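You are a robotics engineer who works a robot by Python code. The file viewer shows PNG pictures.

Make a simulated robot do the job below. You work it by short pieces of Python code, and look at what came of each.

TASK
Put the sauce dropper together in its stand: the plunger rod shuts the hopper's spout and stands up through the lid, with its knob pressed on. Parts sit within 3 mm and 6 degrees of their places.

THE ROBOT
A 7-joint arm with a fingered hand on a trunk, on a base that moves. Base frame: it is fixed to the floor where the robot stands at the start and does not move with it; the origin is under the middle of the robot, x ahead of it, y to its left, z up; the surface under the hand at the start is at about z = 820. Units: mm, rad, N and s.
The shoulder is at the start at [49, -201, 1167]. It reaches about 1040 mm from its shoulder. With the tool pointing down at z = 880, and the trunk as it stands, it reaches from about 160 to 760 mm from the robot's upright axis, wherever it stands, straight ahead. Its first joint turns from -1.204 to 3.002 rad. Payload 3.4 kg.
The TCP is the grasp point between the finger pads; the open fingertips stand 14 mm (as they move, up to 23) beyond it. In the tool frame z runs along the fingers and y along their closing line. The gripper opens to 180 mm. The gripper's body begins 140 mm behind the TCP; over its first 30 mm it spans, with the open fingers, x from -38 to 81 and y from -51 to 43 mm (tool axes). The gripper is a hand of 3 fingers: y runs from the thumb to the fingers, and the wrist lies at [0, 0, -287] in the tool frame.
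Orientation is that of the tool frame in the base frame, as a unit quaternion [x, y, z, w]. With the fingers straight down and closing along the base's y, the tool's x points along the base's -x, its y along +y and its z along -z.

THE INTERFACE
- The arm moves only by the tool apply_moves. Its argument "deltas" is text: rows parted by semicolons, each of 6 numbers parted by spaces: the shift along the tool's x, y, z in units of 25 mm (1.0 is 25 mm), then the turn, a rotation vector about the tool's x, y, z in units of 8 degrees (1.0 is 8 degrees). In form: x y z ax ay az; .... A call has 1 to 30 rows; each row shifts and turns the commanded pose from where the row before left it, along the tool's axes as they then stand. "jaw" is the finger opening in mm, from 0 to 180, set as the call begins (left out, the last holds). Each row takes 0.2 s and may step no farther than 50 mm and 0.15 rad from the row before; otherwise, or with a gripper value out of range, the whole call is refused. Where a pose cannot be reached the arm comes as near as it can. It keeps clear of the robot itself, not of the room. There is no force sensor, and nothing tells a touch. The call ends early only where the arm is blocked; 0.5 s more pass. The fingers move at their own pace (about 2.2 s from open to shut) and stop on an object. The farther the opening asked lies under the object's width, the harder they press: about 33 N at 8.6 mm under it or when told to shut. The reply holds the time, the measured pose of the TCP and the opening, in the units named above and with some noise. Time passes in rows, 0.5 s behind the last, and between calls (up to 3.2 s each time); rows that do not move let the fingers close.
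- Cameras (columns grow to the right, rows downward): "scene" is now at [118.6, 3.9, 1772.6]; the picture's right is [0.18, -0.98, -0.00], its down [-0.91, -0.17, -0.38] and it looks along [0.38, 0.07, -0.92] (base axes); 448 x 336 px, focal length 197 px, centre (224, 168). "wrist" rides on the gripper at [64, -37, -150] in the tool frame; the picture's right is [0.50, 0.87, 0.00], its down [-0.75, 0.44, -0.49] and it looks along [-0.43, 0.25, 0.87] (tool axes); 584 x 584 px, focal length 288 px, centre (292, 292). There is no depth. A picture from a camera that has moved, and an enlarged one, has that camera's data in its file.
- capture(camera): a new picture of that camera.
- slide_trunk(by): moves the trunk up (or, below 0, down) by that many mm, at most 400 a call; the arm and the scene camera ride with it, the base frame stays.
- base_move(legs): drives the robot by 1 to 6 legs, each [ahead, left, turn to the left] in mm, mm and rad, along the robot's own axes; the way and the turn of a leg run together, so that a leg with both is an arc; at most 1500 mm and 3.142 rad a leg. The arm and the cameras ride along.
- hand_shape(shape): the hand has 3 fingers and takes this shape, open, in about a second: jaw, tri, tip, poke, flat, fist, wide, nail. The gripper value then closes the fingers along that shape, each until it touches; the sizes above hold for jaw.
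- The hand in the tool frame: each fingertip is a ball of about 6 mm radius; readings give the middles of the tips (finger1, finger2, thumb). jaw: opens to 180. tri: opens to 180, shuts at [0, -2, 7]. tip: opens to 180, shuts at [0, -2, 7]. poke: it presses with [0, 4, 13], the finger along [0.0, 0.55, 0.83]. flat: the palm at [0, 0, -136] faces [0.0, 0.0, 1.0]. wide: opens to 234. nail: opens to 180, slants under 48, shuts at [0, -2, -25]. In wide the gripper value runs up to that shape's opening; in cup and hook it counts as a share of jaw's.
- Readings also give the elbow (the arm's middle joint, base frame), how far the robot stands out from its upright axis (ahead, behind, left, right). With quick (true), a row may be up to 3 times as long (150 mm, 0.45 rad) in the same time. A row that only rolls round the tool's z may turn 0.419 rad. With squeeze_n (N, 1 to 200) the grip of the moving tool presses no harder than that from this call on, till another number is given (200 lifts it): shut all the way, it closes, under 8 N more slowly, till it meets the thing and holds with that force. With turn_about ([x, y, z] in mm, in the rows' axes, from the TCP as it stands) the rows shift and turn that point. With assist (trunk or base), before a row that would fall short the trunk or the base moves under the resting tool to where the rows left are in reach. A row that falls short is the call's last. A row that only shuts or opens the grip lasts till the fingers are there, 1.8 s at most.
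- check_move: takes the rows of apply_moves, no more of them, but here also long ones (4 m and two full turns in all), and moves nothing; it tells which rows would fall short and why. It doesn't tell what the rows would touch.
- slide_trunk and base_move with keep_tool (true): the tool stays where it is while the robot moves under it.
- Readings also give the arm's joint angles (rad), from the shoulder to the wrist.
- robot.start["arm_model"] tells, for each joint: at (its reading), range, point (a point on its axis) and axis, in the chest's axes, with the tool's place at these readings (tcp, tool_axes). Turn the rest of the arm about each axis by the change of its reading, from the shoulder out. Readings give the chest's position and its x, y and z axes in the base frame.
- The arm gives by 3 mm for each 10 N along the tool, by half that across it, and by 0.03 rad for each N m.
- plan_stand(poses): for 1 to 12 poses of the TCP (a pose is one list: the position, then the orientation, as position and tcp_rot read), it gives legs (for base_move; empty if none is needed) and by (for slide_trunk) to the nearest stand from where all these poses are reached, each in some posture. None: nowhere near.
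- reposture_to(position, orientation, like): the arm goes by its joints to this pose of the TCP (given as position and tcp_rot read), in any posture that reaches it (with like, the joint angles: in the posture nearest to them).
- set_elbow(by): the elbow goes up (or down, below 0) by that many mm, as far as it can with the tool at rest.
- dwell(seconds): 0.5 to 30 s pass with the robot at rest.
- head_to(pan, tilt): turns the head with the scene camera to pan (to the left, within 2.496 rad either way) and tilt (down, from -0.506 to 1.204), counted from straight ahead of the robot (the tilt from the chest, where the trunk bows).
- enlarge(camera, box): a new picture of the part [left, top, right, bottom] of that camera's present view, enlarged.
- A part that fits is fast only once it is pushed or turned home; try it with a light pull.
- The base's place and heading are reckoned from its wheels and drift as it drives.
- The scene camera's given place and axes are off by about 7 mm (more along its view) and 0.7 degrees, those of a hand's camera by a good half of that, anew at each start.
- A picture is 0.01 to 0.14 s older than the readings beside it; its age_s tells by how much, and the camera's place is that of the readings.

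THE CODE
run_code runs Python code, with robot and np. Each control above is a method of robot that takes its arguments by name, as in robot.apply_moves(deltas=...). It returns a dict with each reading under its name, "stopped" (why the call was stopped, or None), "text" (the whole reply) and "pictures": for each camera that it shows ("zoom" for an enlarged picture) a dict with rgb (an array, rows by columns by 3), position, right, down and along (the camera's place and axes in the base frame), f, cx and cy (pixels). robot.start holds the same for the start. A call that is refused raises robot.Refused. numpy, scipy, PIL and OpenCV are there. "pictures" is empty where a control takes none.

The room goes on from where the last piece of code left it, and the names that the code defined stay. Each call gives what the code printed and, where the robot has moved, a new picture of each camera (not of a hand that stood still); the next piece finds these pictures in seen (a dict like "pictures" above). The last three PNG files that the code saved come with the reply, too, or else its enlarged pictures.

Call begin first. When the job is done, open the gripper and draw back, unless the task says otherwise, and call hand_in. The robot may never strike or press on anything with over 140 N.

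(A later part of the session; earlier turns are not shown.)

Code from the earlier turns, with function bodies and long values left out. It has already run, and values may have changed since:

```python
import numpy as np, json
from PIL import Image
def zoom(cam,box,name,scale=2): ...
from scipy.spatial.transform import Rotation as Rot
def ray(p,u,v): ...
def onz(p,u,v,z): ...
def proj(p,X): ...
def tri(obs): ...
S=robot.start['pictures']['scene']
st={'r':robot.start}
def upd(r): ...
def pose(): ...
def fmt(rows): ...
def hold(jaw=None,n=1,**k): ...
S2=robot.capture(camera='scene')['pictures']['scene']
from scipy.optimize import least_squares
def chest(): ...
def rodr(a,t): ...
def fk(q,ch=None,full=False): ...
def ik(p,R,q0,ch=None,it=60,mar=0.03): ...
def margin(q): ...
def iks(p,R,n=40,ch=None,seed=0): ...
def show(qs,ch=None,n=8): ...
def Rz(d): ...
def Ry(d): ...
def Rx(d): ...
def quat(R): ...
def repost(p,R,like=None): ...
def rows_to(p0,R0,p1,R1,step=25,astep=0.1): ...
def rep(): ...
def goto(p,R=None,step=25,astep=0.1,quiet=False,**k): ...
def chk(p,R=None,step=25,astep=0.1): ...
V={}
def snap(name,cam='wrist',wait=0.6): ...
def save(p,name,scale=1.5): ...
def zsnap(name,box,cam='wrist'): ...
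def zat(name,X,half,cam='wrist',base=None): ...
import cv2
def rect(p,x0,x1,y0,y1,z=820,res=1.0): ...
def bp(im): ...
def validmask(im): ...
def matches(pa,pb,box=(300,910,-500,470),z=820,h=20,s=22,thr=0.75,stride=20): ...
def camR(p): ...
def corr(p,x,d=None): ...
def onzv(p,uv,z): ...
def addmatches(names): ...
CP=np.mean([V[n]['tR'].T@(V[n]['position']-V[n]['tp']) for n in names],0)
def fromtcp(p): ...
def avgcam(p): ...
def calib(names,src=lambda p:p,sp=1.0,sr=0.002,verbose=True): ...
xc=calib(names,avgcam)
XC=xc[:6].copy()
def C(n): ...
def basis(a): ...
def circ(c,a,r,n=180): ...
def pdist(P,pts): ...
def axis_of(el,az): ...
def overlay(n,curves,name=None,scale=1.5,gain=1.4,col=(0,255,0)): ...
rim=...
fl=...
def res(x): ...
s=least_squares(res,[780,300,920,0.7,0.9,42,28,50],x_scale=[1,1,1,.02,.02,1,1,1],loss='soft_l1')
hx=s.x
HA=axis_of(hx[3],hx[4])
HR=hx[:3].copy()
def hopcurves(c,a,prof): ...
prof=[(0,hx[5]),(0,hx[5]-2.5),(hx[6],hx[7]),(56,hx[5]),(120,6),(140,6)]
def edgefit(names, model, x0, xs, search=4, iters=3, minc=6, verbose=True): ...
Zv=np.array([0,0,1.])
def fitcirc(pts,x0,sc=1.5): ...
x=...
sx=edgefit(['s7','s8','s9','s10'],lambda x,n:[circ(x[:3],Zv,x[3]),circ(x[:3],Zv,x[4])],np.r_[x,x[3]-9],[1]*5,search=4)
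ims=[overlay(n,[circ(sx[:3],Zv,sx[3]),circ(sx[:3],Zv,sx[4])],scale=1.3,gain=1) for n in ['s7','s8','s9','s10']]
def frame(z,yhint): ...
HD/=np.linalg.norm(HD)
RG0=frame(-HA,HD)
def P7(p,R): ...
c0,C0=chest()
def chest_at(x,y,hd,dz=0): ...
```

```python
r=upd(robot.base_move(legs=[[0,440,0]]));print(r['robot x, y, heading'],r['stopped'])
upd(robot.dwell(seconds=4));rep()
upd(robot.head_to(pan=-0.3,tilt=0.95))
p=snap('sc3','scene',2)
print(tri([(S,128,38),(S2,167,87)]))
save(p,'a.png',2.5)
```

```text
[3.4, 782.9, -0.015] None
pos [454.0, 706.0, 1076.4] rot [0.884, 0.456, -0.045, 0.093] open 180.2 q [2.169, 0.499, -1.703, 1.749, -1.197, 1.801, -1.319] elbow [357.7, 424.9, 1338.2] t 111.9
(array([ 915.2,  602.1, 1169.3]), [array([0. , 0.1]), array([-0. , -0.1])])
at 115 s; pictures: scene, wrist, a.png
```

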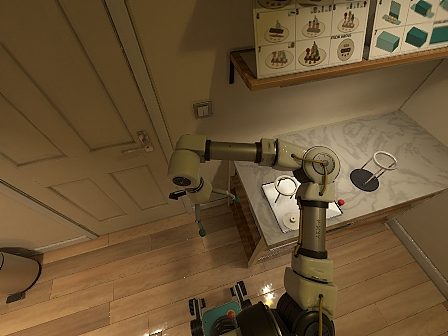

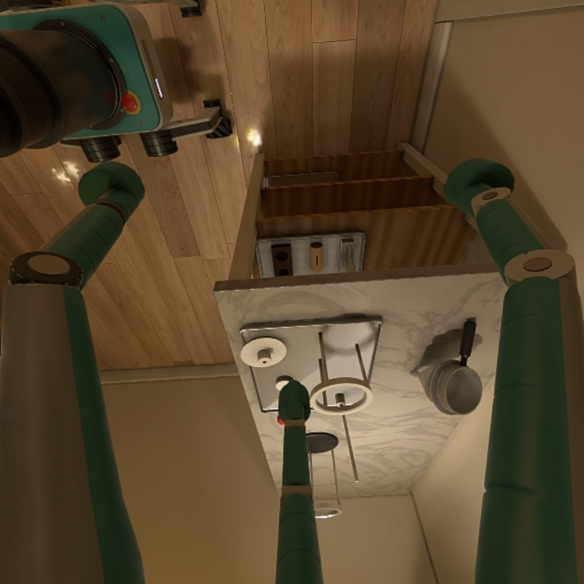

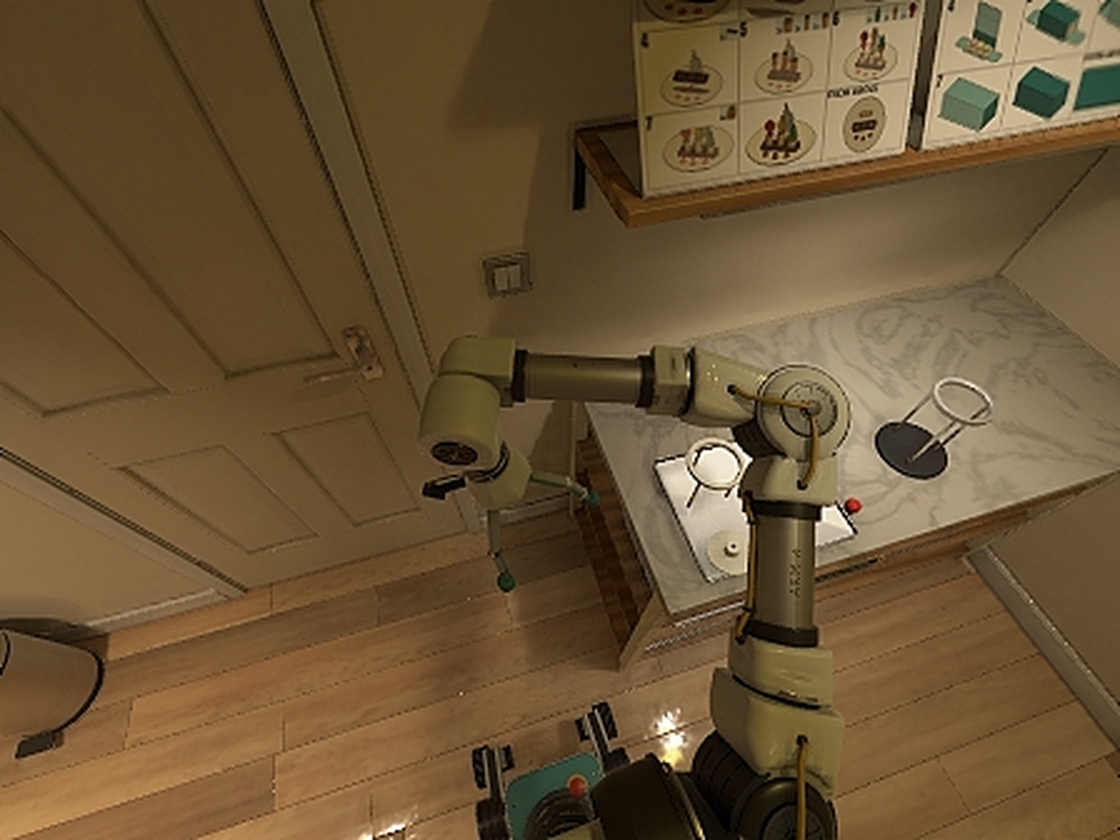

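```python
print('bracket',onz(V['sc3'],579/2.5,208/2.5,1300))
def onx(p,u,v,x):
    o,d=ray(p,u,v); return o+d*(x-o[0])/d[0]
print(onx(V['sc3'],579/2.5,208/2.5,915),onx(V['sc3'],508/2.5,275/2.5,915))
c0,C0=chest();qn=np.array(st['r']['joint angles'])
def body(q,ch=None):
    p,R,pts,axs=fk(q,ch,True);w=pts[5];w5=w-66*axs[5]
    out=[]
    def seg(a,b,r,n=6):
        for t in np.linspace(0,1,n): out.append(np.r_[a+(b-a)*t,r])
    seg(pts[1],pts[3],65);seg(pts[3]-60*axs[3],pts[3]+60*axs[3],65,3);seg(pts[4],w5,52);seg(w5-10*axs[5],w+25*axs[5],50,3);seg(w,p-R[:,2]*160,48)
    out.append(np.r_[p+R@np.array([68,-39,-162]),30])
    return np.array(out)
def boxd(B,lo,hi):
    d=np.maximum(np.maximum(np.array(lo)-B[:,:3],B[:,:3]-np.array(hi)),0);return (np.linalg.norm(d,axis=1)-B[:,3]).min()
def clear(q,ch=None):
    B=body(q,ch)
    return dict(wall=round(920-(B[:,0]+B[:,3]).max()),shelf=round(boxd(B,[680,-900,1380],[930,485,1900])),brk=round(boxd(B,[880,380,1250],[930,480,1400])),sw=round(boxd(B,[905,555,1120],[930,650,1220])),rod=round(boxd(B,[525,105,820],[545,125,1025])),rack=round(boxd(B,[480,275,820],[610,405,985])),stand=round(boxd(B,[395,-242,820],[517,-120,1100])))
for b in [(120,783,0),(180,783,0),(150,783,15),(200,783,20),(250,800,30)]:
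    ch=chest_at(*b);print(b)
    for q in iks(HR+10*HA,RG0,n=60,ch=ch)[:6]: print('  ',np.round(q,2).tolist(),'m%.2f'%margin(q),fk(q,ch,True)[2][3],clear(q,ch))
```

```text
bracket [ 892.3  475.4 1300. ]
[ 915.   466.9 1285.2] [ 915.   609.5 1172.5]
(120, 783, 0)
   [1.95, -0.23, 2.07, 1.13, 0.34, 1.18, 1.52] m0.18 [ 542.5  645.8 1263.3] {'wall': 25, 'shelf': 107, 'brk': 40, 'sw': 45, 'rod': 297, 'rack': 118, 'stand': 523}
   [1.21, -0.1, 0.55, 0.85, -1.34, -1.85, -1.68] m0.16 [ 529.7  607.6 1027.7] {'wall': 2, 'shelf': 170, 'brk': 55, 'sw': 15, 'rod': 297, 'rack': 87, 'stand': 523}
   [1.37, -0.25, 1.08, 0.85, -1.83, -1.62, -1.68] m0.16 [ 540.   653.3 1075.2] {'wall': 2, 'shelf': 169, 'brk': 55, 'sw': 15, 'rod': 297, 'rack': 118, 'stand': 523}
   [2.07, -0.06, 2.44, 1.03, -0.09, 1.19, 1.75] m0.13 [ 535.3  590.8 1302.2] {'wall': 30, 'shelf': 69, 'brk': 29, 'sw': 47, 'rod': 297, 'rack': 118, 'stand': 523}
   [1.37, -0.29, 1.02, 1.27, 1.3, 1.58, 1.08] m0.11 [ 537.4  671.5 1079.3] {'wall': 17, 'shelf': 141, 'brk': 60, 'sw': 46, 'rod': 297, 'rack': 118, 'stand': 523}
   [2.05, 0.54, -2.47, 1.28, 1.71, -1.68, -0.59] m0.09 [ 496.8  407.  1276.1] {'wall': 20, 'shelf': 110, 'brk': 52, 'sw': 60, 'rod': 256, 'rack': 118, 'stand': 439}
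(180, 783, 0)
   [1.07, -0.15, 0.52, 1.18, -1.36, -1.88, -1.86] m0.13 [564.3 629.1 979.4] {'wall': -9, 'shelf': 170, 'brk': 58, 'sw': 14, 'rod': 297, 'rack': 108, 'stand': 523}
   [1.99, 0.8, -2.19, 1.58, 1.49, -1.89, -0.43] m0.12 [ 509.   329.2 1246.3] {'wall': 17, 'shelf': 116, 'brk': 53, 'sw': 63, 'rod': 182, 'rack': 118, 'stand': 370}
   [2.2, -0.12, 2.46, 1.35, -0.14, 1.02, 1.78] m0.10 [ 575.6  615.  1345.6] {'wall': 31, 'shelf': 50, 'brk': 28, 'sw': 47, 'rod': 297, 'rack': 118, 'stand': 523}
   [2.06, -0.31, 2.14, 1.44, 0.3, 0.99, 1.48] m0.09 [ 584.8  679.3 1298.7] {'wall': 25, 'shelf': 97, 'brk': 42, 'sw': 45, 'rod': 297, 'rack': 118, 'stand': 523}
   [1.27, -0.35, 1.02, 1.18, -1.79, -1.58, -1.86] m0.05 [ 580.3  693.2 1042.9] {'wall': -9, 'shelf': 170, 'brk': 57, 'sw': 14, 'rod': 297, 'rack': 118, 'stand': 523}
   [1.01, -0.11, 0.49, 1.58, 1.72, 1.96, 0.89] m0.05 [553.1 612.9 958.7] {'wall': 14, 'shelf': 146, 'brk': 64, 'sw': 47, 'rod': 297, 'rack': 90, 'stand': 523}
(150, 783, 15)
   [2.05, -0.06, 2.03, 1.5, 0.31, 0.93, 1.44] m0.34 [ 602.9  695.5 1303.5] {'wall': 23, 'shelf': 98, 'brk': 44, 'sw': 45, 'rod': 297, 'rack': 118, 'stand': 523}
   [-0.81, 2.22, 0.38, 1.24, -1.53, 1.68, 2.33] m0.33 [ 528.2  370.8 1298.1] {'wall': 6, 'shelf': 63, 'brk': 20, 'sw': 56, 'rod': 244, 'rack': 118, 'stand': 413}
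   [1.3, -0.11, 1.18, 1.24, -1.83, -1.52, -1.91] m0.29 [ 600.   715.1 1046.9] {'wall': -12, 'shelf': 170, 'brk': 58, 'sw': 15, 'rod': 297, 'rack': 118, 'stand': 523}
   [2.22, 0.11, 2.3, 1.41, -0.13, 0.96, 1.75] m0.27 [ 591.   630.6 1352.7] {'wall': 30, 'shelf': 53, 'brk': 29, 'sw': 47, 'rod': 297, 'rack': 118, 'stand': 523}
   [1.34, -0.16, 1.16, 1.64, 1.29, 1.45, 0.87] m0.24 [ 598.3  735.  1061.8] {'wall': 14, 'shelf': 147, 'brk': 64, 'sw': 48, 'rod': 297, 'rack': 118, 'stand': 523}
   [1.5, -0.17, 1.52, 1.27, -2.14, -1.31, -1.83] m0.23 [ 608.7  739.7 1111.9] {'wall': -7, 'shelf': 170, 'brk': 57, 'sw': 14, 'rod': 297, 'rack': 118, 'stand': 523}
(200, 783, 20)
   [2.14, -0.01, 2.01, 1.75, 0.27, 0.76, 1.4] m0.39 [ 651.7  714.3 1335.1] {'wall': 23, 'shelf': 89, 'brk': 46, 'sw': 45, 'rod': 297, 'rack': 118, 'stand': 523}
   [2.31, 0.14, 2.22, 1.66, -0.18, 0.79, 1.75] m0.35 [ 637.1  649.4 1383.1] {'wall': 30, 'shelf': 45, 'brk': 29, 'sw': 47, 'rod': 297, 'rack': 118, 'stand': 523}
   [1.27, -0.1, 1.23, 1.5, -1.81, -1.45, -2.07] m0.30 [ 650.4  748.7 1031.3] {'wall': -20, 'shelf': 172, 'brk': 61, 'sw': 12, 'rod': 297, 'rack': 118, 'stand': 523}
   [-0.47, 2.28, -0.17, 1.5, -1.34, 1.45, 2.41] m0.28 [ 564.5  393.5 1364.3] {'wall': 0, 'shelf': 12, 'brk': 20, 'sw': 57, 'rod': 297, 'rack': 118, 'stand': 456}
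   [1.24, -0.13, 1.15, 1.89, 1.38, 1.45, 0.69] m0.27 [ 644.5  757.3 1025.8] {'wall': 12, 'shelf': 153, 'brk': 67, 'sw': 50, 'rod': 297, 'rack': 118, 'stand': 523}
   [1.57, -0.2, 1.46, 1.87, 1.11, 1.12, 0.81] m0.21 [ 660.   788.5 1137.8] {'wall': 13, 'shelf': 149, 'brk': 65, 'sw': 48, 'rod': 297, 'rack': 118, 'stand': 523}
(250, 800, 30)
   [2.41, 0.29, 2.0, 1.87, -0.22, 0.59, 1.7] m0.56 [ 699.7  674.  1405.1] {'wall': 29, 'shelf': 44, 'brk': 25, 'sw': 47, 'rod': 297, 'rack': 118, 'stand': 523}
   [2.24, 0.19, 1.89, 1.96, 0.22, 0.54, 1.33] m0.56 [ 718.1  727.  1367.2] {'wall': 21, 'shelf': 80, 'brk': 42, 'sw': 45, 'rod': 297, 'rack': 118, 'stand': 523}
   [1.26, 0.06, 1.37, 1.72, -1.76, -1.33, -2.28] m0.47 [ 727.1  784.3 1026.7] {'wall': -29, 'shelf': 174, 'brk': 64, 'sw': 1, 'rod': 297, 'rack': 118, 'stand': 523}
   [2.53, 0.38, 2.09, 1.82, -0.52, 0.68, 1.94] m0.44 [ 682.7  628.8 1425. ] {'wall': 31, 'shelf': 17, 'brk': 15, 'sw': 49, 'rod': 297, 'rack': 118, 'stand': 523}
   [1.34, 0.02, 1.38, 2.1, 1.4, 1.23, 0.5] m0.41 [ 729.   806.7 1055.4] {'wall': 11, 'shelf': 162, 'brk': 67, 'sw': 53, 'rod': 297, 'rack': 118, 'stand': 523}
   [0.32, 2.05, -0.75, 1.71, -1.63, 1.64, 2.46] m0.37 [ 556.6  345.6 1331.2] {'wall': -3, 'shelf': 40, 'brk': 24, 'sw': 58, 'rod': 255, 'rack': 118, 'stand': 406}
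at 115 s; pictures: none, as the robot has not moved
```

```python
r=upd(robot.base_move(legs=[[145,0,0],[0,0,0.275]]));print(r['robot x, y, heading'],r['stopped'])
upd(robot.dwell(seconds=4));rep()
c0,C0=chest()
def lean(a,d,deg):
    d=np.array(d,float);d=d-a*(a@d);d/=np.linalg.norm(d);return a*np.cos(np.radians(deg))+d*np.sin(np.radians(deg))
GA=lean(HA,[-1,0,0],4)
def simpath(q,way,ch=None,n=8,pr=True):
    p,R=fk(q,ch);worst={};mm=9
    for p1,R1 in way:
        rv=Rot.from_matrix(R.T@R1).as_rotvec()
        for t in np.linspace(0,1,n+1)[1:]:
            q,ok=ik(p+(np.array(p1)-p)*t,R@Rot.from_rotvec(rv*t).as_matrix(),q,ch)
            if not ok: print('  fail',p1,t);return
            c=clear(q,ch);mm=min(mm,margin(q))
            for k in c: worst[k]=min(worst.get(k,9999),c[k])
        p,R=np.array(p1,float),R1
        if pr: print('    ',p.round(0),np.round(q,2).tolist())
    print('   margin %.2f'%mm,worst);return q
for roll in [0,120,240]:
    RG=frame(-GA,HD)@Rz(roll)
    way=[(HR-9*HA,RG),(HR+[-20,0,70],RG),((690,330,1060),Rz(0)@frame(-Zv,HD)@Rz(roll))]
    for q in iks(HR+60*HA+[-30,0,0],RG,n=50)[:4]:
        print(roll,np.round(q,2).tolist(),fk(q,None,True)[2][3]);simpath(q,way,pr=False)
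```

```text
[152.0, 786.1, 0.258] None
pos [604.5, 827.8, 1075.7] rot [0.815, 0.57, -0.033, 0.098] open 180.2 q [2.169, 0.499, -1.703, 1.751, -1.197, 1.801, -1.319] elbow [585.5, 531.9, 1338.0] t 122.0
0 [-0.6, 2.23, 0.31, 1.82, 1.68, -1.68, -0.35] [ 497.8  361.9 1340.6]
   margin 0.05 {'wall': 41, 'shelf': -17, 'brk': 26, 'sw': 63, 'rod': 156, 'rack': 94, 'stand': 298}
0 [2.34, -0.01, 2.31, 1.59, -0.15, 0.88, 1.75] [ 558.4  662.6 1396.3]
   margin 0.03 {'wall': 55, 'shelf': -29, 'brk': 40, 'sw': 57, 'rod': 259, 'rack': 94, 'stand': 431}
0 [2.18, -0.18, 2.06, 1.67, 0.28, 0.86, 1.42] [ 570.6  729.  1347.1]
   margin 0.19 {'wall': 48, 'shelf': -19, 'brk': 39, 'sw': 52, 'rod': 259, 'rack': 94, 'stand': 440}
0 [1.24, -0.22, 0.96, 1.81, 1.4, 1.58, 0.74] [ 579.3  750.3 1031.2]
   margin 0.04 {'wall': 37, 'shelf': -17, 'brk': 28, 'sw': 48, 'rod': 259, 'rack': 94, 'stand': 441}
120 [-0.59, 2.24, 0.3, 1.82, 1.68, -1.67, 1.74] [ 498.1  364.  1343.2]
   margin 0.07 {'wall': 41, 'shelf': -17, 'brk': 26, 'sw': 63, 'rod': 160, 'rack': 131, 'stand': 298}
120 [1.27, -0.2, 1.04, 1.42, -1.75, -1.58, 0.07] [ 585.4  743.  1038.6]
   margin 0.08 {'wall': 9, 'shelf': -19, 'brk': 1, 'sw': 7, 'rod': 270, 'rack': 131, 'stand': 449}
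120 [1.28, -0.24, 1.01, 1.81, 1.36, 1.54, 2.84] [ 580.7  758.9 1044.4]
   margin 0.09 {'wall': 38, 'shelf': -17, 'brk': 28, 'sw': 48, 'rod': 270, 'rack': 131, 'stand': 449}
120 [1.47, -0.29, 1.35, 1.43, -2.01, -1.36, 0.13] [ 589.9  775.4 1103.7]
   margin 0.12 {'wall': 11, 'shelf': -19, 'brk': 4, 'sw': 9, 'rod': 270, 'rack': 131, 'stand': 449}
240 [2.11, -0.23, 1.97, 1.7, 0.42, 0.87, -0.78] [ 574.2  747.8 1324.8]
   margin 0.19 {'wall': 46, 'shelf': -17, 'brk': 36, 'sw': 51, 'rod': 270, 'rack': 131, 'stand': 428}
240 [-0.59, 2.39, 0.09, 1.42, -1.33, 1.52, 0.3] [ 512.5  403.6 1370.5]
   margin 0.18 {'wall': 28, 'shelf': -19, 'brk': 6, 'sw': 71, 'rod': 247, 'rack': 131, 'stand': 327}
240 [1.25, -0.23, 0.97, 1.81, 1.39, 1.57, -1.35] [ 579.7  752.6 1034.6]
   margin 0.05 {'wall': 38, 'shelf': -17, 'brk': 28, 'sw': 48, 'rod': 270, 'rack': 131, 'stand': 428}
240 [1.06, -0.01, 0.66, 1.42, -1.42, -1.88, 2.16] [573.7 673.4 971.9]
   margin 0.03 {'wall': 10, 'shelf': -19, 'brk': 2, 'sw': 7, 'rod': 270, 'rack': 126, 'stand': 428}
at 122 s; pictures: scene, wrist
```

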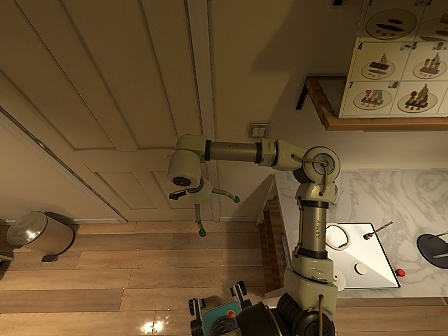

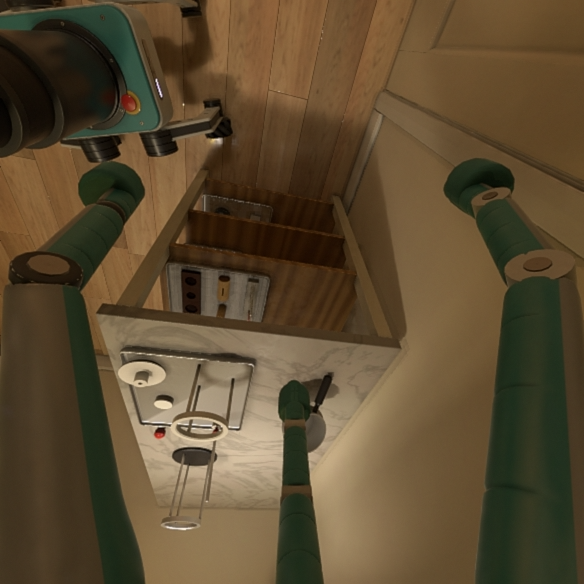

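```python
qn=np.array(st['r']['joint angles'])
RG=frame(-GA,HD)@Rz(240)
for b in [(152,786,15),(152,786,0),(220,786,0),(220,786,-15),(300,820,-20),(300,820,0)]:
    ch=chest_at(*b);print(b)
    qs=iks(HR+20*HA,RG,n=120,ch=ch)
    for q in [q for q in qs if q[0]>1 and q[2]<0][:6]: print('  ',np.round(q,2).tolist(),'m%.2f'%margin(q),fk(q,ch,True)[2][3],clear(q,ch))
```

```text
(152, 786, 15)
   [2.29, 1.05, -2.5, 1.32, -1.73, 1.79, 0.26] m0.06 [ 510.8  338.7 1272.2] {'wall': 19, 'shelf': 85, 'brk': 14, 'sw': 64, 'rod': 205, 'rack': 146, 'stand': 383}
   [2.06, 1.19, -2.18, 1.72, 1.35, -1.97, -2.52] m0.04 [ 495.7  311.1 1219.6] {'wall': 33, 'shelf': 140, 'brk': 47, 'sw': 68, 'rod': 157, 'rack': 112, 'stand': 356}
   [1.99, 1.17, -1.99, 1.34, -1.98, 1.98, 0.21] m0.03 [ 504.2  317.8 1216. ] {'wall': 23, 'shelf': 122, 'brk': 14, 'sw': 63, 'rod': 161, 'rack': 107, 'stand': 366}
   [2.31, 1.09, -2.54, 1.73, 1.47, -1.82, -2.5] m0.03 [ 500.7  327.4 1267.2] {'wall': 33, 'shelf': 116, 'brk': 47, 'sw': 68, 'rod': 195, 'rack': 146, 'stand': 372}
(152, 786, 0)
   [2.06, 0.67, -2.31, 1.11, -1.65, 1.74, 0.2] m0.25 [ 500.5  364.7 1271.8] {'wall': 24, 'shelf': 86, 'brk': 14, 'sw': 63, 'rod': 223, 'rack': 146, 'stand': 404}
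   [1.87, 0.8, -1.99, 1.52, 1.35, -1.95, -2.58] m0.06 [ 486.2  330.4 1217.2] {'wall': 34, 'shelf': 150, 'brk': 47, 'sw': 69, 'rod': 171, 'rack': 110, 'stand': 373}
   [2.17, 0.61, -2.52, 1.52, 1.67, -1.63, -2.56] m0.05 [ 497.3  379.3 1306.4] {'wall': 34, 'shelf': 92, 'brk': 47, 'sw': 69, 'rod': 257, 'rack': 146, 'stand': 422}
   [1.81, 0.78, -1.78, 1.13, -2.02, 1.97, 0.14] m0.04 [ 493.6  337.2 1207. ] {'wall': 28, 'shelf': 127, 'brk': 15, 'sw': 61, 'rod': 174, 'rack': 98, 'stand': 386}
(220, 786, 0)
   [2.1, 0.85, -2.23, 1.42, -1.75, 1.84, 0.33] m0.17 [ 522.5  311.8 1268. ] {'wall': 15, 'shelf': 86, 'brk': 14, 'sw': 65, 'rod': 184, 'rack': 146, 'stand': 358}
   [2.25, 0.78, -2.49, 1.81, 1.59, -1.71, -2.42] m0.07 [ 519.2  326.8 1309.1] {'wall': 32, 'shelf': 84, 'brk': 48, 'sw': 66, 'rod': 224, 'rack': 146, 'stand': 378}
   [1.96, 0.94, -2.06, 1.81, 1.4, -1.97, -2.44] m0.04 [ 509.5  290.3 1230.5] {'wall': 32, 'shelf': 123, 'brk': 48, 'sw': 67, 'rod': 146, 'rack': 123, 'stand': 335}
(220, 786, -15)
   [2.05, 0.42, -2.29, 1.19, -1.58, 1.7, 0.24] m0.28 [ 509.3  359.4 1288.7] {'wall': 21, 'shelf': 73, 'brk': 14, 'sw': 63, 'rod': 230, 'rack': 146, 'stand': 401}
   [1.93, 0.54, -2.06, 1.6, 1.45, -1.87, -2.52] m0.13 [ 495.2  325.5 1246.9] {'wall': 33, 'shelf': 130, 'brk': 47, 'sw': 68, 'rod': 181, 'rack': 142, 'stand': 367}
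   [1.82, 0.54, -1.8, 1.2, -1.96, 1.96, 0.19] m0.04 [ 501.   324.6 1216.5] {'wall': 24, 'shelf': 121, 'brk': 14, 'sw': 62, 'rod': 166, 'rack': 108, 'stand': 372}
   [2.21, 0.31, -2.54, 1.59, 1.79, -1.51, -2.54] m0.03 [ 510.5  397.9 1340.4] {'wall': 34, 'shelf': 66, 'brk': 47, 'sw': 68, 'rod': 294, 'rack': 146, 'stand': 448}
(300, 820, -20)
   [2.04, 0.6, -2.17, 1.82, 1.48, -1.8, -2.47] m0.20 [ 506.5  323.5 1277.3] {'wall': 32, 'shelf': 107, 'brk': 48, 'sw': 67, 'rod': 200, 'rack': 146, 'stand': 370}
   [1.86, 0.64, -1.83, 1.43, -1.94, 1.95, 0.25] m0.05 [ 509.5  312.1 1226.8] {'wall': 20, 'shelf': 116, 'brk': 14, 'sw': 64, 'rod': 161, 'rack': 118, 'stand': 360}
   [2.23, 0.39, -2.54, 1.42, -1.44, 1.52, 0.3] m0.03 [ 531.5  382.3 1344.6] {'wall': 17, 'shelf': 30, 'brk': 14, 'sw': 65, 'rod': 288, 'rack': 146, 'stand': 438}
   [2.28, 0.39, -2.54, 1.82, 1.7, -1.49, -2.48] m0.03 [ 525.4  386.7 1358.8] {'wall': 32, 'shelf': 51, 'brk': 48, 'sw': 67, 'rod': 302, 'rack': 146, 'stand': 447}
(300, 820, 0)
   [2.34, 1.06, -2.49, 2.07, 1.45, -1.84, -2.38] m0.08 [ 523.5  293.2 1279. ] {'wall': 31, 'shelf': 89, 'brk': 48, 'sw': 65, 'rod': 182, 'rack': 146, 'stand': 344}
   [2.09, 1.12, -2.1, 1.69, -1.89, 1.97, 0.35] m0.04 [ 528.2  284.7 1236.7] {'wall': 13, 'shelf': 106, 'brk': 14, 'sw': 66, 'rod': 147, 'rack': 128, 'stand': 334}
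   [2.37, 0.98, -2.54, 1.68, -1.71, 1.76, 0.4] m0.03 [ 538.3  309.5 1300.1] {'wall': 10, 'shelf': 62, 'brk': 15, 'sw': 67, 'rod': 207, 'rack': 146, 'stand': 363}
at 122 s; pictures: none, as the robot has not moved
```

```python
RG=frame(-GA,HD)
ch_final=chest()
qg,ok=ik(HR+20*HA,RG,[2.1,-0.15,1.95,1.6,0.35,0.9,1.42]);print(ok,np.round(qg,2).tolist(),clear(qg))
qp=simpath(qg,[((690,420,1020),RG),((620,600,1060),RG)])
r=upd(robot.base_move(legs=[[-200,0,0]]));print(r['robot x, y, heading'],r['stopped'])
upd(robot.dwell(seconds=3));rep()
pp,RR=fk(qp);print(pp,fk(qp,None,True)[2][3])
```

```text
True [2.08, -0.12, 2.02, 1.6, 0.37, 0.85, 1.38] {'wall': 38, 'shelf': 95, 'brk': 55, 'sw': 48, 'rod': 297, 'rack': 115, 'stand': 524}
     [ 690.  420. 1020.] [2.4, -0.37, 2.21, 1.84, 0.13, 0.95, 1.58]
  fail (620, 600, 1060) 0.5
[-44.9, 737.8, 0.256] None
pos [407.8, 777.6, 1075.7] rot [0.815, 0.57, -0.033, 0.098] open 180.2 q [2.169, 0.499, -1.703, 1.751, -1.197, 1.801, -1.319] elbow [389.9, 480.5, 1339.2] t 127.1
Traceback (most recent call last):
  File "code28", line 7, in <module>
    pp,RR=fk(qp);print(pp,fk(qp,None,True)[2][3])
          ~~^^^^
  File "code10", line 15, in fk
    Ri=rodr(AX[i],q[i]-Q0[i]);ti=PT[i]-Ri@PT[i]
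                  ~^^^
TypeError: 'NoneType' object is not subscriptable
at 127 s; pictures: scene, wrist
```

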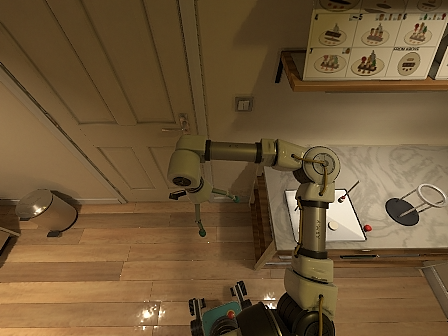

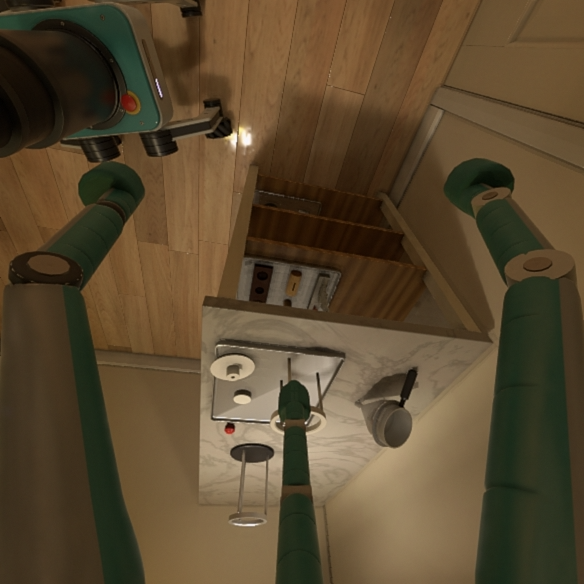

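```python
c0,C0=chest()
RV=frame(-Zv,HD)
for b in [(170,790,20),(190,800,30),(230,820,35)]:
    ch=chest_at(*b);print(b)
    qs=[q for q in iks(HR+20*HA,RG,n=60,ch=ch) if q[0]>1.5 and q[2]>1.5 and q[5]>0]
    for q in qs[:3]:
        print(' ',np.round(q,2).tolist(),fk(q,ch,True)[2][3],clear(q,ch))
        simpath(q,[((700,300,1000),RG),((670,300,1050),RG)],ch,pr=False)
        simpath(q,[(HR-9*HA,RG),((720,280,990),RG),((720,290,1000),RV)],ch,pr=True)
```

```text
(170, 790, 20)
  [2.15, -0.02, 2.02, 1.71, 0.28, 0.75, 1.4] [ 617.8  715.5 1339.7] {'wall': 39, 'shelf': 85, 'brk': 54, 'sw': 49, 'rod': 297, 'rack': 115, 'stand': 524}
   margin 0.25 {'wall': 45, 'shelf': 5, 'brk': 57, 'sw': 53, 'rod': 293, 'rack': 115, 'stand': 510}
     [742. 277. 921.] [2.13, 0.02, 2.04, 1.72, 0.29, 0.69, 1.4]
     [720. 280. 990.] [2.26, -0.04, 1.97, 1.79, 0.23, 0.73, 1.34]
     [ 720.  290. 1000.] [2.77, 0.39, 1.99, 1.7, 0.34, 0.93, 1.0]
   margin 0.19 {'wall': 40, 'shelf': -20, 'brk': 43, 'sw': 51, 'rod': 202, 'rack': 94, 'stand': 388}
  [2.31, 0.13, 2.22, 1.62, -0.15, 0.78, 1.73] [ 604.6  654.8 1383.7] {'wall': 46, 'shelf': 46, 'brk': 37, 'sw': 52, 'rod': 297, 'rack': 115, 'stand': 524}
   margin 0.35 {'wall': 52, 'shelf': -24, 'brk': 39, 'sw': 57, 'rod': 293, 'rack': 115, 'stand': 510}
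     [742. 277. 921.] [2.29, 0.17, 2.22, 1.63, -0.15, 0.72, 1.73]
     [720. 280. 990.] [2.43, 0.1, 2.16, 1.71, -0.2, 0.77, 1.68]
     [ 720.  290. 1000.] [2.94, 0.5, 2.09, 1.64, 0.03, 0.92, 1.24]
   margin 0.03 {'wall': 47, 'shelf': -28, 'brk': 39, 'sw': 54, 'rod': 202, 'rack': 94, 'stand': 380}
  [2.5, 0.39, 2.54, 1.52, -0.72, 0.97, 2.12] [ 579.5  550.6 1410.7] {'wall': 35, 'shelf': -20, 'brk': 18, 'sw': 59, 'rod': 297, 'rack': 114, 'stand': 524}
   margin 0.04 {'wall': 42, 'shelf': -36, 'brk': 17, 'sw': 64, 'rod': 293, 'rack': 115, 'stand': 510}
     [742. 277. 921.] [2.47, 0.42, 2.52, 1.52, -0.74, 0.92, 2.14]
     [720. 280. 990.] [2.64, 0.37, 2.46, 1.61, -0.76, 0.99, 2.08]
     [ 720.  290. 1000.] [2.94, 0.5, 2.09, 1.64, 0.03, 0.92, 1.24]
   margin 0.03 {'wall': 36, 'shelf': -37, 'brk': 20, 'sw': 61, 'rod': 202, 'rack': 94, 'stand': 380}
(190, 800, 30)
  [2.23, 0.17, 1.92, 1.84, 0.25, 0.61, 1.35] [ 659.4  728.6 1361.2] {'wall': 37, 'shelf': 80, 'brk': 57, 'sw': 48, 'rod': 297, 'rack': 115, 'stand': 524}
   margin 0.41 {'wall': 44, 'shelf': 3, 'brk': 58, 'sw': 53, 'rod': 293, 'rack': 115, 'stand': 510}
     [742. 277. 921.] [2.21, 0.22, 1.93, 1.84, 0.25, 0.55, 1.34]
     [720. 280. 990.] [2.34, 0.14, 1.83, 1.91, 0.2, 0.6, 1.28]
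     [ 720.  290. 1000.] [2.94, 0.47, 1.71, 1.76, 0.3, 0.9, 0.92]
   margin 0.03 {'wall': 38, 'shelf': -30, 'brk': 42, 'sw': 50, 'rod': 202, 'rack': 94, 'stand': 392}
  [2.5, 0.37, 2.15, 1.7, -0.46, 0.72, 1.91] [ 628.8  630.4 1417.8] {'wall': 49, 'shelf': 20, 'brk': 26, 'sw': 55, 'rod': 297, 'rack': 115, 'stand': 524}
   margin 0.18 {'wall': 56, 'shelf': -37, 'brk': 28, 'sw': 60, 'rod': 293, 'rack': 115, 'stand': 510}
     [742. 277. 921.] [2.47, 0.42, 2.14, 1.7, -0.48, 0.67, 1.92]
     [720. 280. 990.] [2.63, 0.33, 2.06, 1.78, -0.51, 0.73, 1.85]
     [ 720.  290. 1000.] [2.94, 0.47, 1.71, 1.76, 0.3, 0.9, 0.92]
   margin 0.03 {'wall': 50, 'shelf': -38, 'brk': 29, 'sw': 57, 'rod': 202, 'rack': 94, 'stand': 392}
  [2.66, 0.52, 2.3, 1.64, -0.82, 0.89, 2.16] [ 605.7  561.7 1429.1] {'wall': 33, 'shelf': -22, 'brk': 17, 'sw': 60, 'rod': 297, 'rack': 115, 'stand': 524}
   margin 0.03 {'wall': 40, 'shelf': -46, 'brk': 16, 'sw': 65, 'rod': 293, 'rack': 115, 'stand': 510}
     [742. 277. 921.] [2.64, 0.56, 2.28, 1.64, -0.84, 0.84, 2.17]
     [720. 280. 990.] [2.81, 0.46, 2.2, 1.72, -0.85, 0.9, 2.1]
     [ 720.  290. 1000.] [2.94, 0.47, 1.71, 1.76, 0.3, 0.9, 0.92]
   margin 0.03 {'wall': 34, 'shelf': -48, 'brk': 19, 'sw': 62, 'rod': 202, 'rack': 94, 'stand': 392}
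(230, 820, 35)
  [2.32, 0.29, 1.82, 1.96, 0.2, 0.46, 1.29] [ 703.6  733.2 1383.5] {'wall': 36, 'shelf': 73, 'brk': 56, 'sw': 48, 'rod': 297, 'rack': 115, 'stand': 524}
   margin 0.36 {'wall': 43, 'shelf': 2, 'brk': 58, 'sw': 52, 'rod': 293, 'rack': 115, 'stand': 510}
     [742. 277. 921.] [2.31, 0.36, 1.84, 1.96, 0.2, 0.4, 1.29]
     [720. 280. 990.] [2.43, 0.26, 1.71, 2.02, 0.15, 0.47, 1.22]
     [ 720.  290. 1000.] [2.94, 0.49, 1.46, 1.83, 0.45, 0.91, 0.67]
   margin 0.03 {'wall': 37, 'shelf': -41, 'brk': 41, 'sw': 50, 'rod': 202, 'rack': 94, 'stand': 399}
  [2.46, 0.37, 1.9, 1.88, -0.21, 0.51, 1.64] [ 685.7  689.4 1413.2] {'wall': 44, 'shelf': 47, 'brk': 40, 'sw': 51, 'rod': 297, 'rack': 115, 'stand': 524}
   margin 0.25 {'wall': 50, 'shelf': -21, 'brk': 44, 'sw': 56, 'rod': 293, 'rack': 115, 'stand': 510}
     [742. 277. 921.] [2.44, 0.43, 1.89, 1.87, -0.21, 0.46, 1.64]
     [720. 280. 990.] [2.58, 0.32, 1.79, 1.94, -0.26, 0.52, 1.57]
     [ 720.  290. 1000.] [2.94, 0.49, 1.46, 1.83, 0.45, 0.91, 0.67]
   margin 0.03 {'wall': 45, 'shelf': -47, 'brk': 42, 'sw': 53, 'rod': 202, 'rack': 94, 'stand': 399}
  [2.82, 0.58, 2.1, 1.76, -0.94, 0.81, 2.2] [ 633.1  571.5 1444.9] {'wall': 30, 'shelf': -20, 'brk': 16, 'sw': 60, 'rod': 297, 'rack': 115, 'stand': 524}
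   margin 0.03 {'wall': 37, 'shelf': -42, 'brk': 15, 'sw': 66, 'rod': 293, 'rack': 115, 'stand': 510}
     [742. 277. 921.] [2.79, 0.62, 2.07, 1.75, -0.96, 0.76, 2.21]
     [720. 280. 990.] [2.94, 0.49, 1.99, 1.83, -0.93, 0.81, 2.1]
     [ 720.  290. 1000.] [2.94, 0.49, 1.46, 1.83, 0.45, 0.91, 0.67]
   margin 0.03 {'wall': 31, 'shelf': -49, 'brk': 18, 'sw': 63, 'rod': 202, 'rack': 94, 'stand': 399}
at 127 s; pictures: none, as the robot has not moved
```

```python
p,R=pose();goto(p+[0,0,60])
r=upd(robot.slide_trunk(by=-70));print(r['text'])
upd(robot.dwell(seconds=2))
c0,C0=chest()
BF=(190,800,28);ch=chest_at(*BF)
qs=[q for q in iks(HR+20*HA,RG,n=100,ch=ch) if q[0]>1.5 and q[2]>1.2 and q[5]>0]
for q in qs[:4]:
    print(' ',np.round(q,2).tolist(),fk(q,ch,True)[2][3],clear(q,ch))
    simpath(q,[((715,330,985),RG),((700,460,1020),RG),((690,480,1080),RG)],ch,pr=True)
```

```text
err [ 0.1 -0.1  0.3] [0. 0. 0.]
pos [407.9, 777.5, 1136.0] rot [0.815, 0.57, -0.033, 0.098] open 180.2 q [2.334, 0.475, -1.784, 1.665, -1.073, 1.815, -1.408] elbow [363.3, 481.5, 1386.7] t 128.5
clock: 130.1
position: [409.4, 778.2, 1067.5]
tcp_rot: [0.815, 0.571, -0.032, 0.098]
opening: 180.2
shape: jaw
fingertips: [[83.8, 47.8, 9.0], [-84.2, 48.7, 8.2], [-0.1, -96.0, 7.1]]
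joint angles: [2.201, 0.483, -1.457, 1.724, -1.187, 2.011, -1.243]
elbow: [422.5, 494.7, 1257.0]
trunk travel left (down, up): [-208.0, 334.0]
robot x, y, heading: [-44.8, 737.8, 0.256]
stands out: [559.0, 275.0, 269.0, 425.0]
chest position: [12.1, 747.9, 1101.4]
chest axes: [[0.9517, 0.2458, -0.1837], [-0.2495, 0.9684, 0.0029], [0.1786, 0.0431, 0.983]]
head pan, tilt: [-0.3, 0.949]
  [2.43, 0.08, 1.83, 1.87, 0.2, 0.68, 1.27] [ 647.   742.9 1330.3] {'wall': 36, 'shelf': 94, 'brk': 59, 'sw': 48, 'rod': 297, 'rack': 115, 'stand': 524}
     [715. 330. 985.] [2.52, -0.06, 1.79, 2.0, 0.15, 0.71, 1.25]
     [ 700.  460. 1020.] [2.58, -0.37, 1.89, 2.09, 0.12, 0.93, 1.38]
     [ 690.  480. 1080.] [2.79, -0.37, 2.0, 2.0, -0.1, 1.08, 1.52]
   margin 0.03 {'wall': 40, 'shelf': 74, 'brk': 59, 'sw': 48, 'rod': 299, 'rack': 115, 'stand': 527}
  [1.87, -0.04, 1.44, 2.0, 1.06, 0.99, 0.61] [ 696.3  821.5 1146.8] {'wall': 27, 'shelf': 149, 'brk': 60, 'sw': 50, 'rod': 297, 'rack': 115, 'stand': 524}
     [715. 330. 985.] [1.92, -0.15, 1.35, 2.13, 0.98, 1.02, 0.56]
     [ 700.  460. 1020.] [1.61, -0.37, 0.94, 2.22, 0.96, 1.46, 0.53]
     [ 690.  480. 1080.] [1.67, -0.37, 0.82, 2.16, 0.83, 1.54, 0.49]
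   margin 0.03 {'wall': 32, 'shelf': 107, 'brk': 48, 'sw': 50, 'rod': 299, 'rack': 115, 'stand': 527}
  [2.61, 0.19, 1.98, 1.79, -0.21, 0.72, 1.61] [ 622.   686.7 1371.1] {'wall': 43, 'shelf': 61, 'brk': 43, 'sw': 51, 'rod': 297, 'rack': 115, 'stand': 524}
     [715. 330. 985.] [2.71, 0.05, 1.96, 1.92, -0.25, 0.76, 1.59]
     [ 700.  460. 1020.] [2.77, -0.24, 2.1, 2.03, -0.17, 0.95, 1.66]
     [ 690.  480. 1080.] [2.86, -0.32, 2.08, 1.99, -0.19, 1.1, 1.61]
   margin 0.08 {'wall': 48, 'shelf': 49, 'brk': 44, 'sw': 51, 'rod': 299, 'rack': 115, 'stand': 527}
  [2.9, 0.43, 2.25, 1.68, -0.82, 0.96, 2.05] [ 575.9  571.5 1399.7] {'wall': 40, 'shelf': -6, 'brk': 20, 'sw': 58, 'rod': 297, 'rack': 115, 'stand': 524}
     [715. 330. 985.] [2.94, 0.23, 2.18, 1.84, -0.69, 0.93, 1.96]
     [ 700.  460. 1020.] [2.94, -0.06, 2.3, 1.97, -0.47, 1.04, 1.96]
     [ 690.  480. 1080.] [2.94, -0.25, 2.19, 1.96, -0.31, 1.13, 1.73]
   margin 0.03 {'wall': 44, 'shelf': -5, 'brk': 20, 'sw': 59, 'rod': 299, 'rack': 115, 'stand': 527}
at 132 s; pictures: scene, wrist
```

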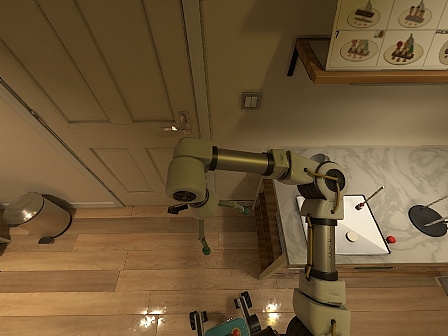

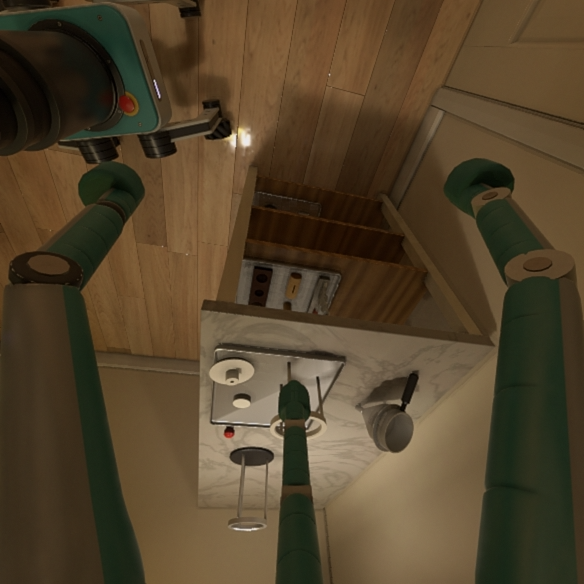

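```python
def base_to(x,y,hd=None,wait=3,**k):
    bx,by,bh=st['r']['robot x, y, heading'];d=Rz(-np.degrees(bh))@np.array([x-bx,y-by,0]);legs=[]
    if np.linalg.norm(d)>3: legs.append([float(d[0]),float(d[1]),0])
    if hd is not None and abs(np.radians(hd)-bh)>0.005: legs.append([0,0,float(np.radians(hd)-bh)])
    r=upd(robot.base_move(legs=legs,**k));upd(robot.dwell(seconds=wait));print('base',st['r']['robot x, y, heading']);rep()
qpre,ok=ik(np.array([705,370,1060.]),RG,[2.3,-0.15,1.65,2.0,0.4,0.85,1.05],ch);print(ok,np.round(qpre,2).tolist(),fk(qpre,ch,True)[2][3],clear(qpre,ch))
base_to(-45,1020,28)
pp,RR=fk(qpre);print(pp)
r=repost(pp,RR,qpre);rep();print(clear(np.array(r['joint angles'])))
```

```text
True [2.42, -0.25, 1.57, 2.03, 0.35, 0.92, 0.99] [ 583.8  855.4 1333.8] {'wall': 77, 'shelf': 27, 'brk': 67, 'sw': 69, 'rod': 379, 'rack': 196, 'stand': 589}
base [-41.5, 1013.7, 0.472]
pos [392.5, 1153.1, 1065.7] rot [0.747, 0.657, -0.02, 0.098] open 180.2 q [2.197, 0.501, -1.454, 1.735, -1.189, 2.011, -1.248] elbow [471.6, 876.9, 1251.7] t 138.8
[ 469.7  585.  1060.9]
Traceback (most recent call last):
  File "code31", line 9, in <module>
    r=repost(pp,RR,qpre);rep();print(clear(np.array(r['joint angles'])))
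  File "code11", line 4, in repost
    r=upd(robot.reposture_to(position=[float(x) for x in p],orientation=quat(R),**k)); return r
          ~~~~~~~~~~~~~~~~~~^^^^^^^^^^^^^^^^^^^^^^^^^^^^^^^^^^^^^^^^^^^^^^^^^^^^^^^^
Refused: it found no way there; nothing moved
at 139 s; pictures: scene, wrist
```

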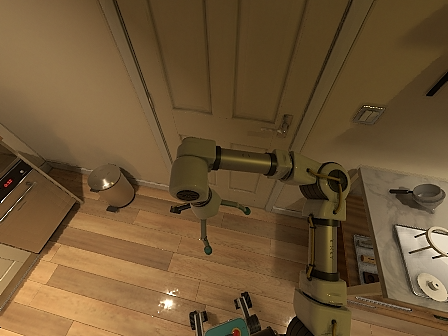

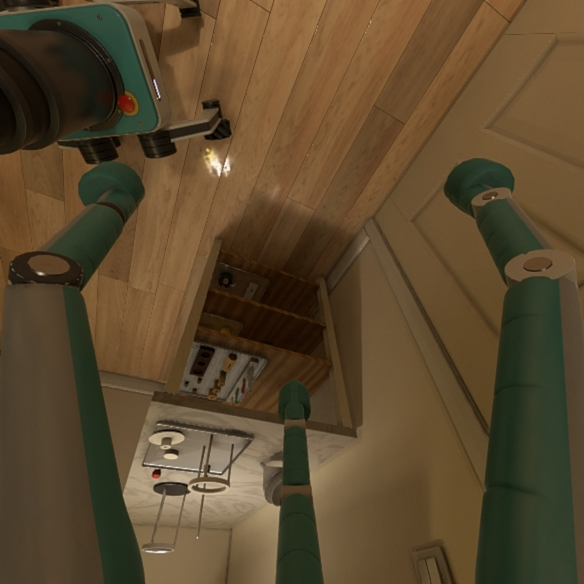

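```python
qn=np.array(st['r']['joint angles'])
way=[qn,np.array([1.7,0.5,-1.0,1.75,-1.0,1.6,-0.8]),np.array([1.2,0.4,-0.5,1.75,-0.6,1.0,-0.4]),np.array([1.0,0.25,0.1,1.8,-0.2,0.6,0]),np.array([1.25,0.1,0.7,1.85,0.2,0.6,0.4]),np.array([1.8,0.0,1.2,1.9,0.4,0.8,0.7]),np.array([2.3,-0.15,1.57,2.0,0.4,0.9,0.99])]
for a,b in zip(way[:-1],way[1:]):
    for t in [0.5,1]:
        q=a+(b-a)*t;p,R,pts,_=fk(q,None,True);print(np.round(q,2).tolist(),'tcp',p.round(0),'z',R[:,2].round(2).tolist(),'elb',pts[3].round(0),'wr',pts[5].round(0),min(clear(q).values()))
```

```text
[1.95, 0.5, -1.23, 1.74, -1.09, 1.81, -1.02] tcp [ 321. 1224. 1056.] z [-0.23, 0.1, -0.97] elb [ 495.  893. 1178.] wr [ 388. 1196. 1334.] 350
[1.7, 0.5, -1.0, 1.75, -1.0, 1.6, -0.8] tcp [ 273. 1271. 1092.] z [-0.55, 0.34, -0.76] elb [ 503.  894. 1098.] wr [ 432. 1173. 1311.] 349
[1.45, 0.45, -0.75, 1.75, -0.8, 1.3, -0.6] tcp [ 252. 1298. 1213.] z [-0.81, 0.54, -0.24] elb [ 493.  903. 1015.] wr [ 484. 1143. 1282.] 344
[1.2, 0.4, -0.5, 1.75, -0.6, 1.0, -0.4] tcp [ 343. 1274. 1328.] z [-0.7, 0.62, 0.36] elb [465. 902. 934.] wr [ 545. 1098. 1225.] 307
[1.1, 0.32, -0.2, 1.78, -0.4, 0.8, -0.2] tcp [ 449. 1149. 1437.] z [-0.46, 0.45, 0.76] elb [447. 914. 901.] wr [ 582. 1018. 1218.] 282
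[1.0, 0.25, 0.1, 1.8, -0.2, 0.6, 0.0] tcp [ 574.  982. 1455.] z [-0.14, 0.18, 0.97] elb [423. 922. 868.] wr [ 613.  930. 1175.] 256
[1.12, 0.18, 0.4, 1.83, 0.0, 0.6, 0.2] tcp [ 558.  768. 1471.] z [-0.2, -0.23, 0.95] elb [440. 953. 901.] wr [ 614.  835. 1197.] 253
[1.25, 0.1, 0.7, 1.85, 0.2, 0.6, 0.4] tcp [ 537.  586. 1394.] z [-0.26, -0.6, 0.76] elb [451. 981. 937.] wr [ 610.  759. 1177.] 199
[1.52, 0.05, 0.95, 1.88, 0.3, 0.7, 0.55] tcp [ 456.  472. 1299.] z [-0.46, -0.82, 0.35] elb [ 473. 1008. 1030.] wr [ 589.  706. 1198.] 187
[1.8, 0.0, 1.2, 1.9, 0.4, 0.8, 0.7] tcp [ 430.  440. 1159.] z [-0.51, -0.85, -0.14] elb [ 472. 1025. 1128.] wr [ 578.  683. 1198.] 211
[2.05, -0.08, 1.38, 1.95, 0.4, 0.85, 0.84] tcp [ 437.  479. 1076.] z [-0.45, -0.76, -0.46] elb [ 445. 1042. 1217.] wr [ 566.  698. 1208.] 208
[2.3, -0.15, 1.57, 2.0, 0.4, 0.9, 0.99] tcp [ 463.  551. 1023.] z [-0.33, -0.62, -0.71] elb [ 397. 1050. 1299.] wr [ 558.  730. 1226.] 241
at 139 s; pictures: none, as the robot has not moved
```

```python
hold(100)
for q in way[1:]:
    pp,RR=fk(q)
    try:
        r=repost(pp,RR,q);rep()
        if r['stopped'] or np.abs(np.array(r['joint angles'])-q).max()>0.6: break
    except robot.Refused as e:
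        print('refused',e);break
```

```text
pos [273.6, 1266.9, 1092.6] rot [0.798, 0.494, -0.153, -0.311] open 99.1 q [1.796, 0.55, -1.127, 1.765, -0.925, 1.515, -0.843] elbow [499.9, 870.8, 1130.0] t 143.7
refused it found no way there; nothing moved
at 144 s; pictures: scene, wrist
```

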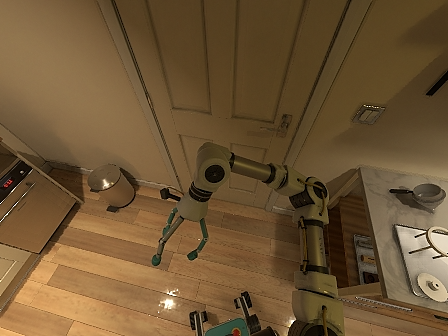

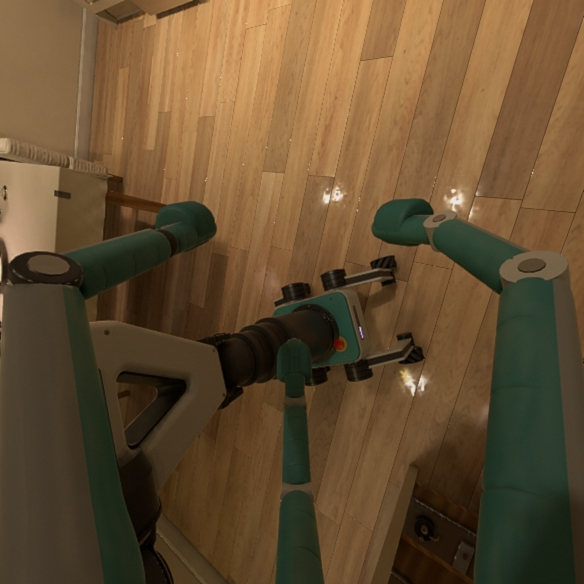

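```python
def jpath(way,n=3):
    for b in way:
        a=np.array(st['r']['joint angles'])
        for t in np.linspace(0,1,n+1)[1:]:
            q=a+(b-a)*t;pp,RR=fk(q)
            try:
                r=repost(pp,RR,q);rep()
                if r['stopped'] or np.abs(np.array(r['joint angles'])-q).max()>0.6: print('off plan',np.round(q,2).tolist());return False
            except robot.Refused as e:
                print('refused',e,np.round(q,2).tolist());return False
    return True
jpath(way[2:])
```

```text
pos [240.9, 1295.9, 1172.0] rot [0.751, 0.396, -0.259, -0.461] open 99.1 q [2.019, 0.686, -1.511, 1.84, -0.38, 1.079, -1.058] elbow [487.3, 815.0, 1183.5] t 145.3
pos [265.1, 1296.3, 1257.9] rot [0.671, 0.266, -0.378, -0.58] open 99.1 q [2.388, 0.761, -2.039, 1.979, 0.464, 0.974, -1.546] elbow [451.5, 772.3, 1256.0] t 147.9
off plan [1.4, 0.45, -0.71, 1.76, -0.71, 1.17, -0.55]
at 148 s; pictures: scene, wrist
```

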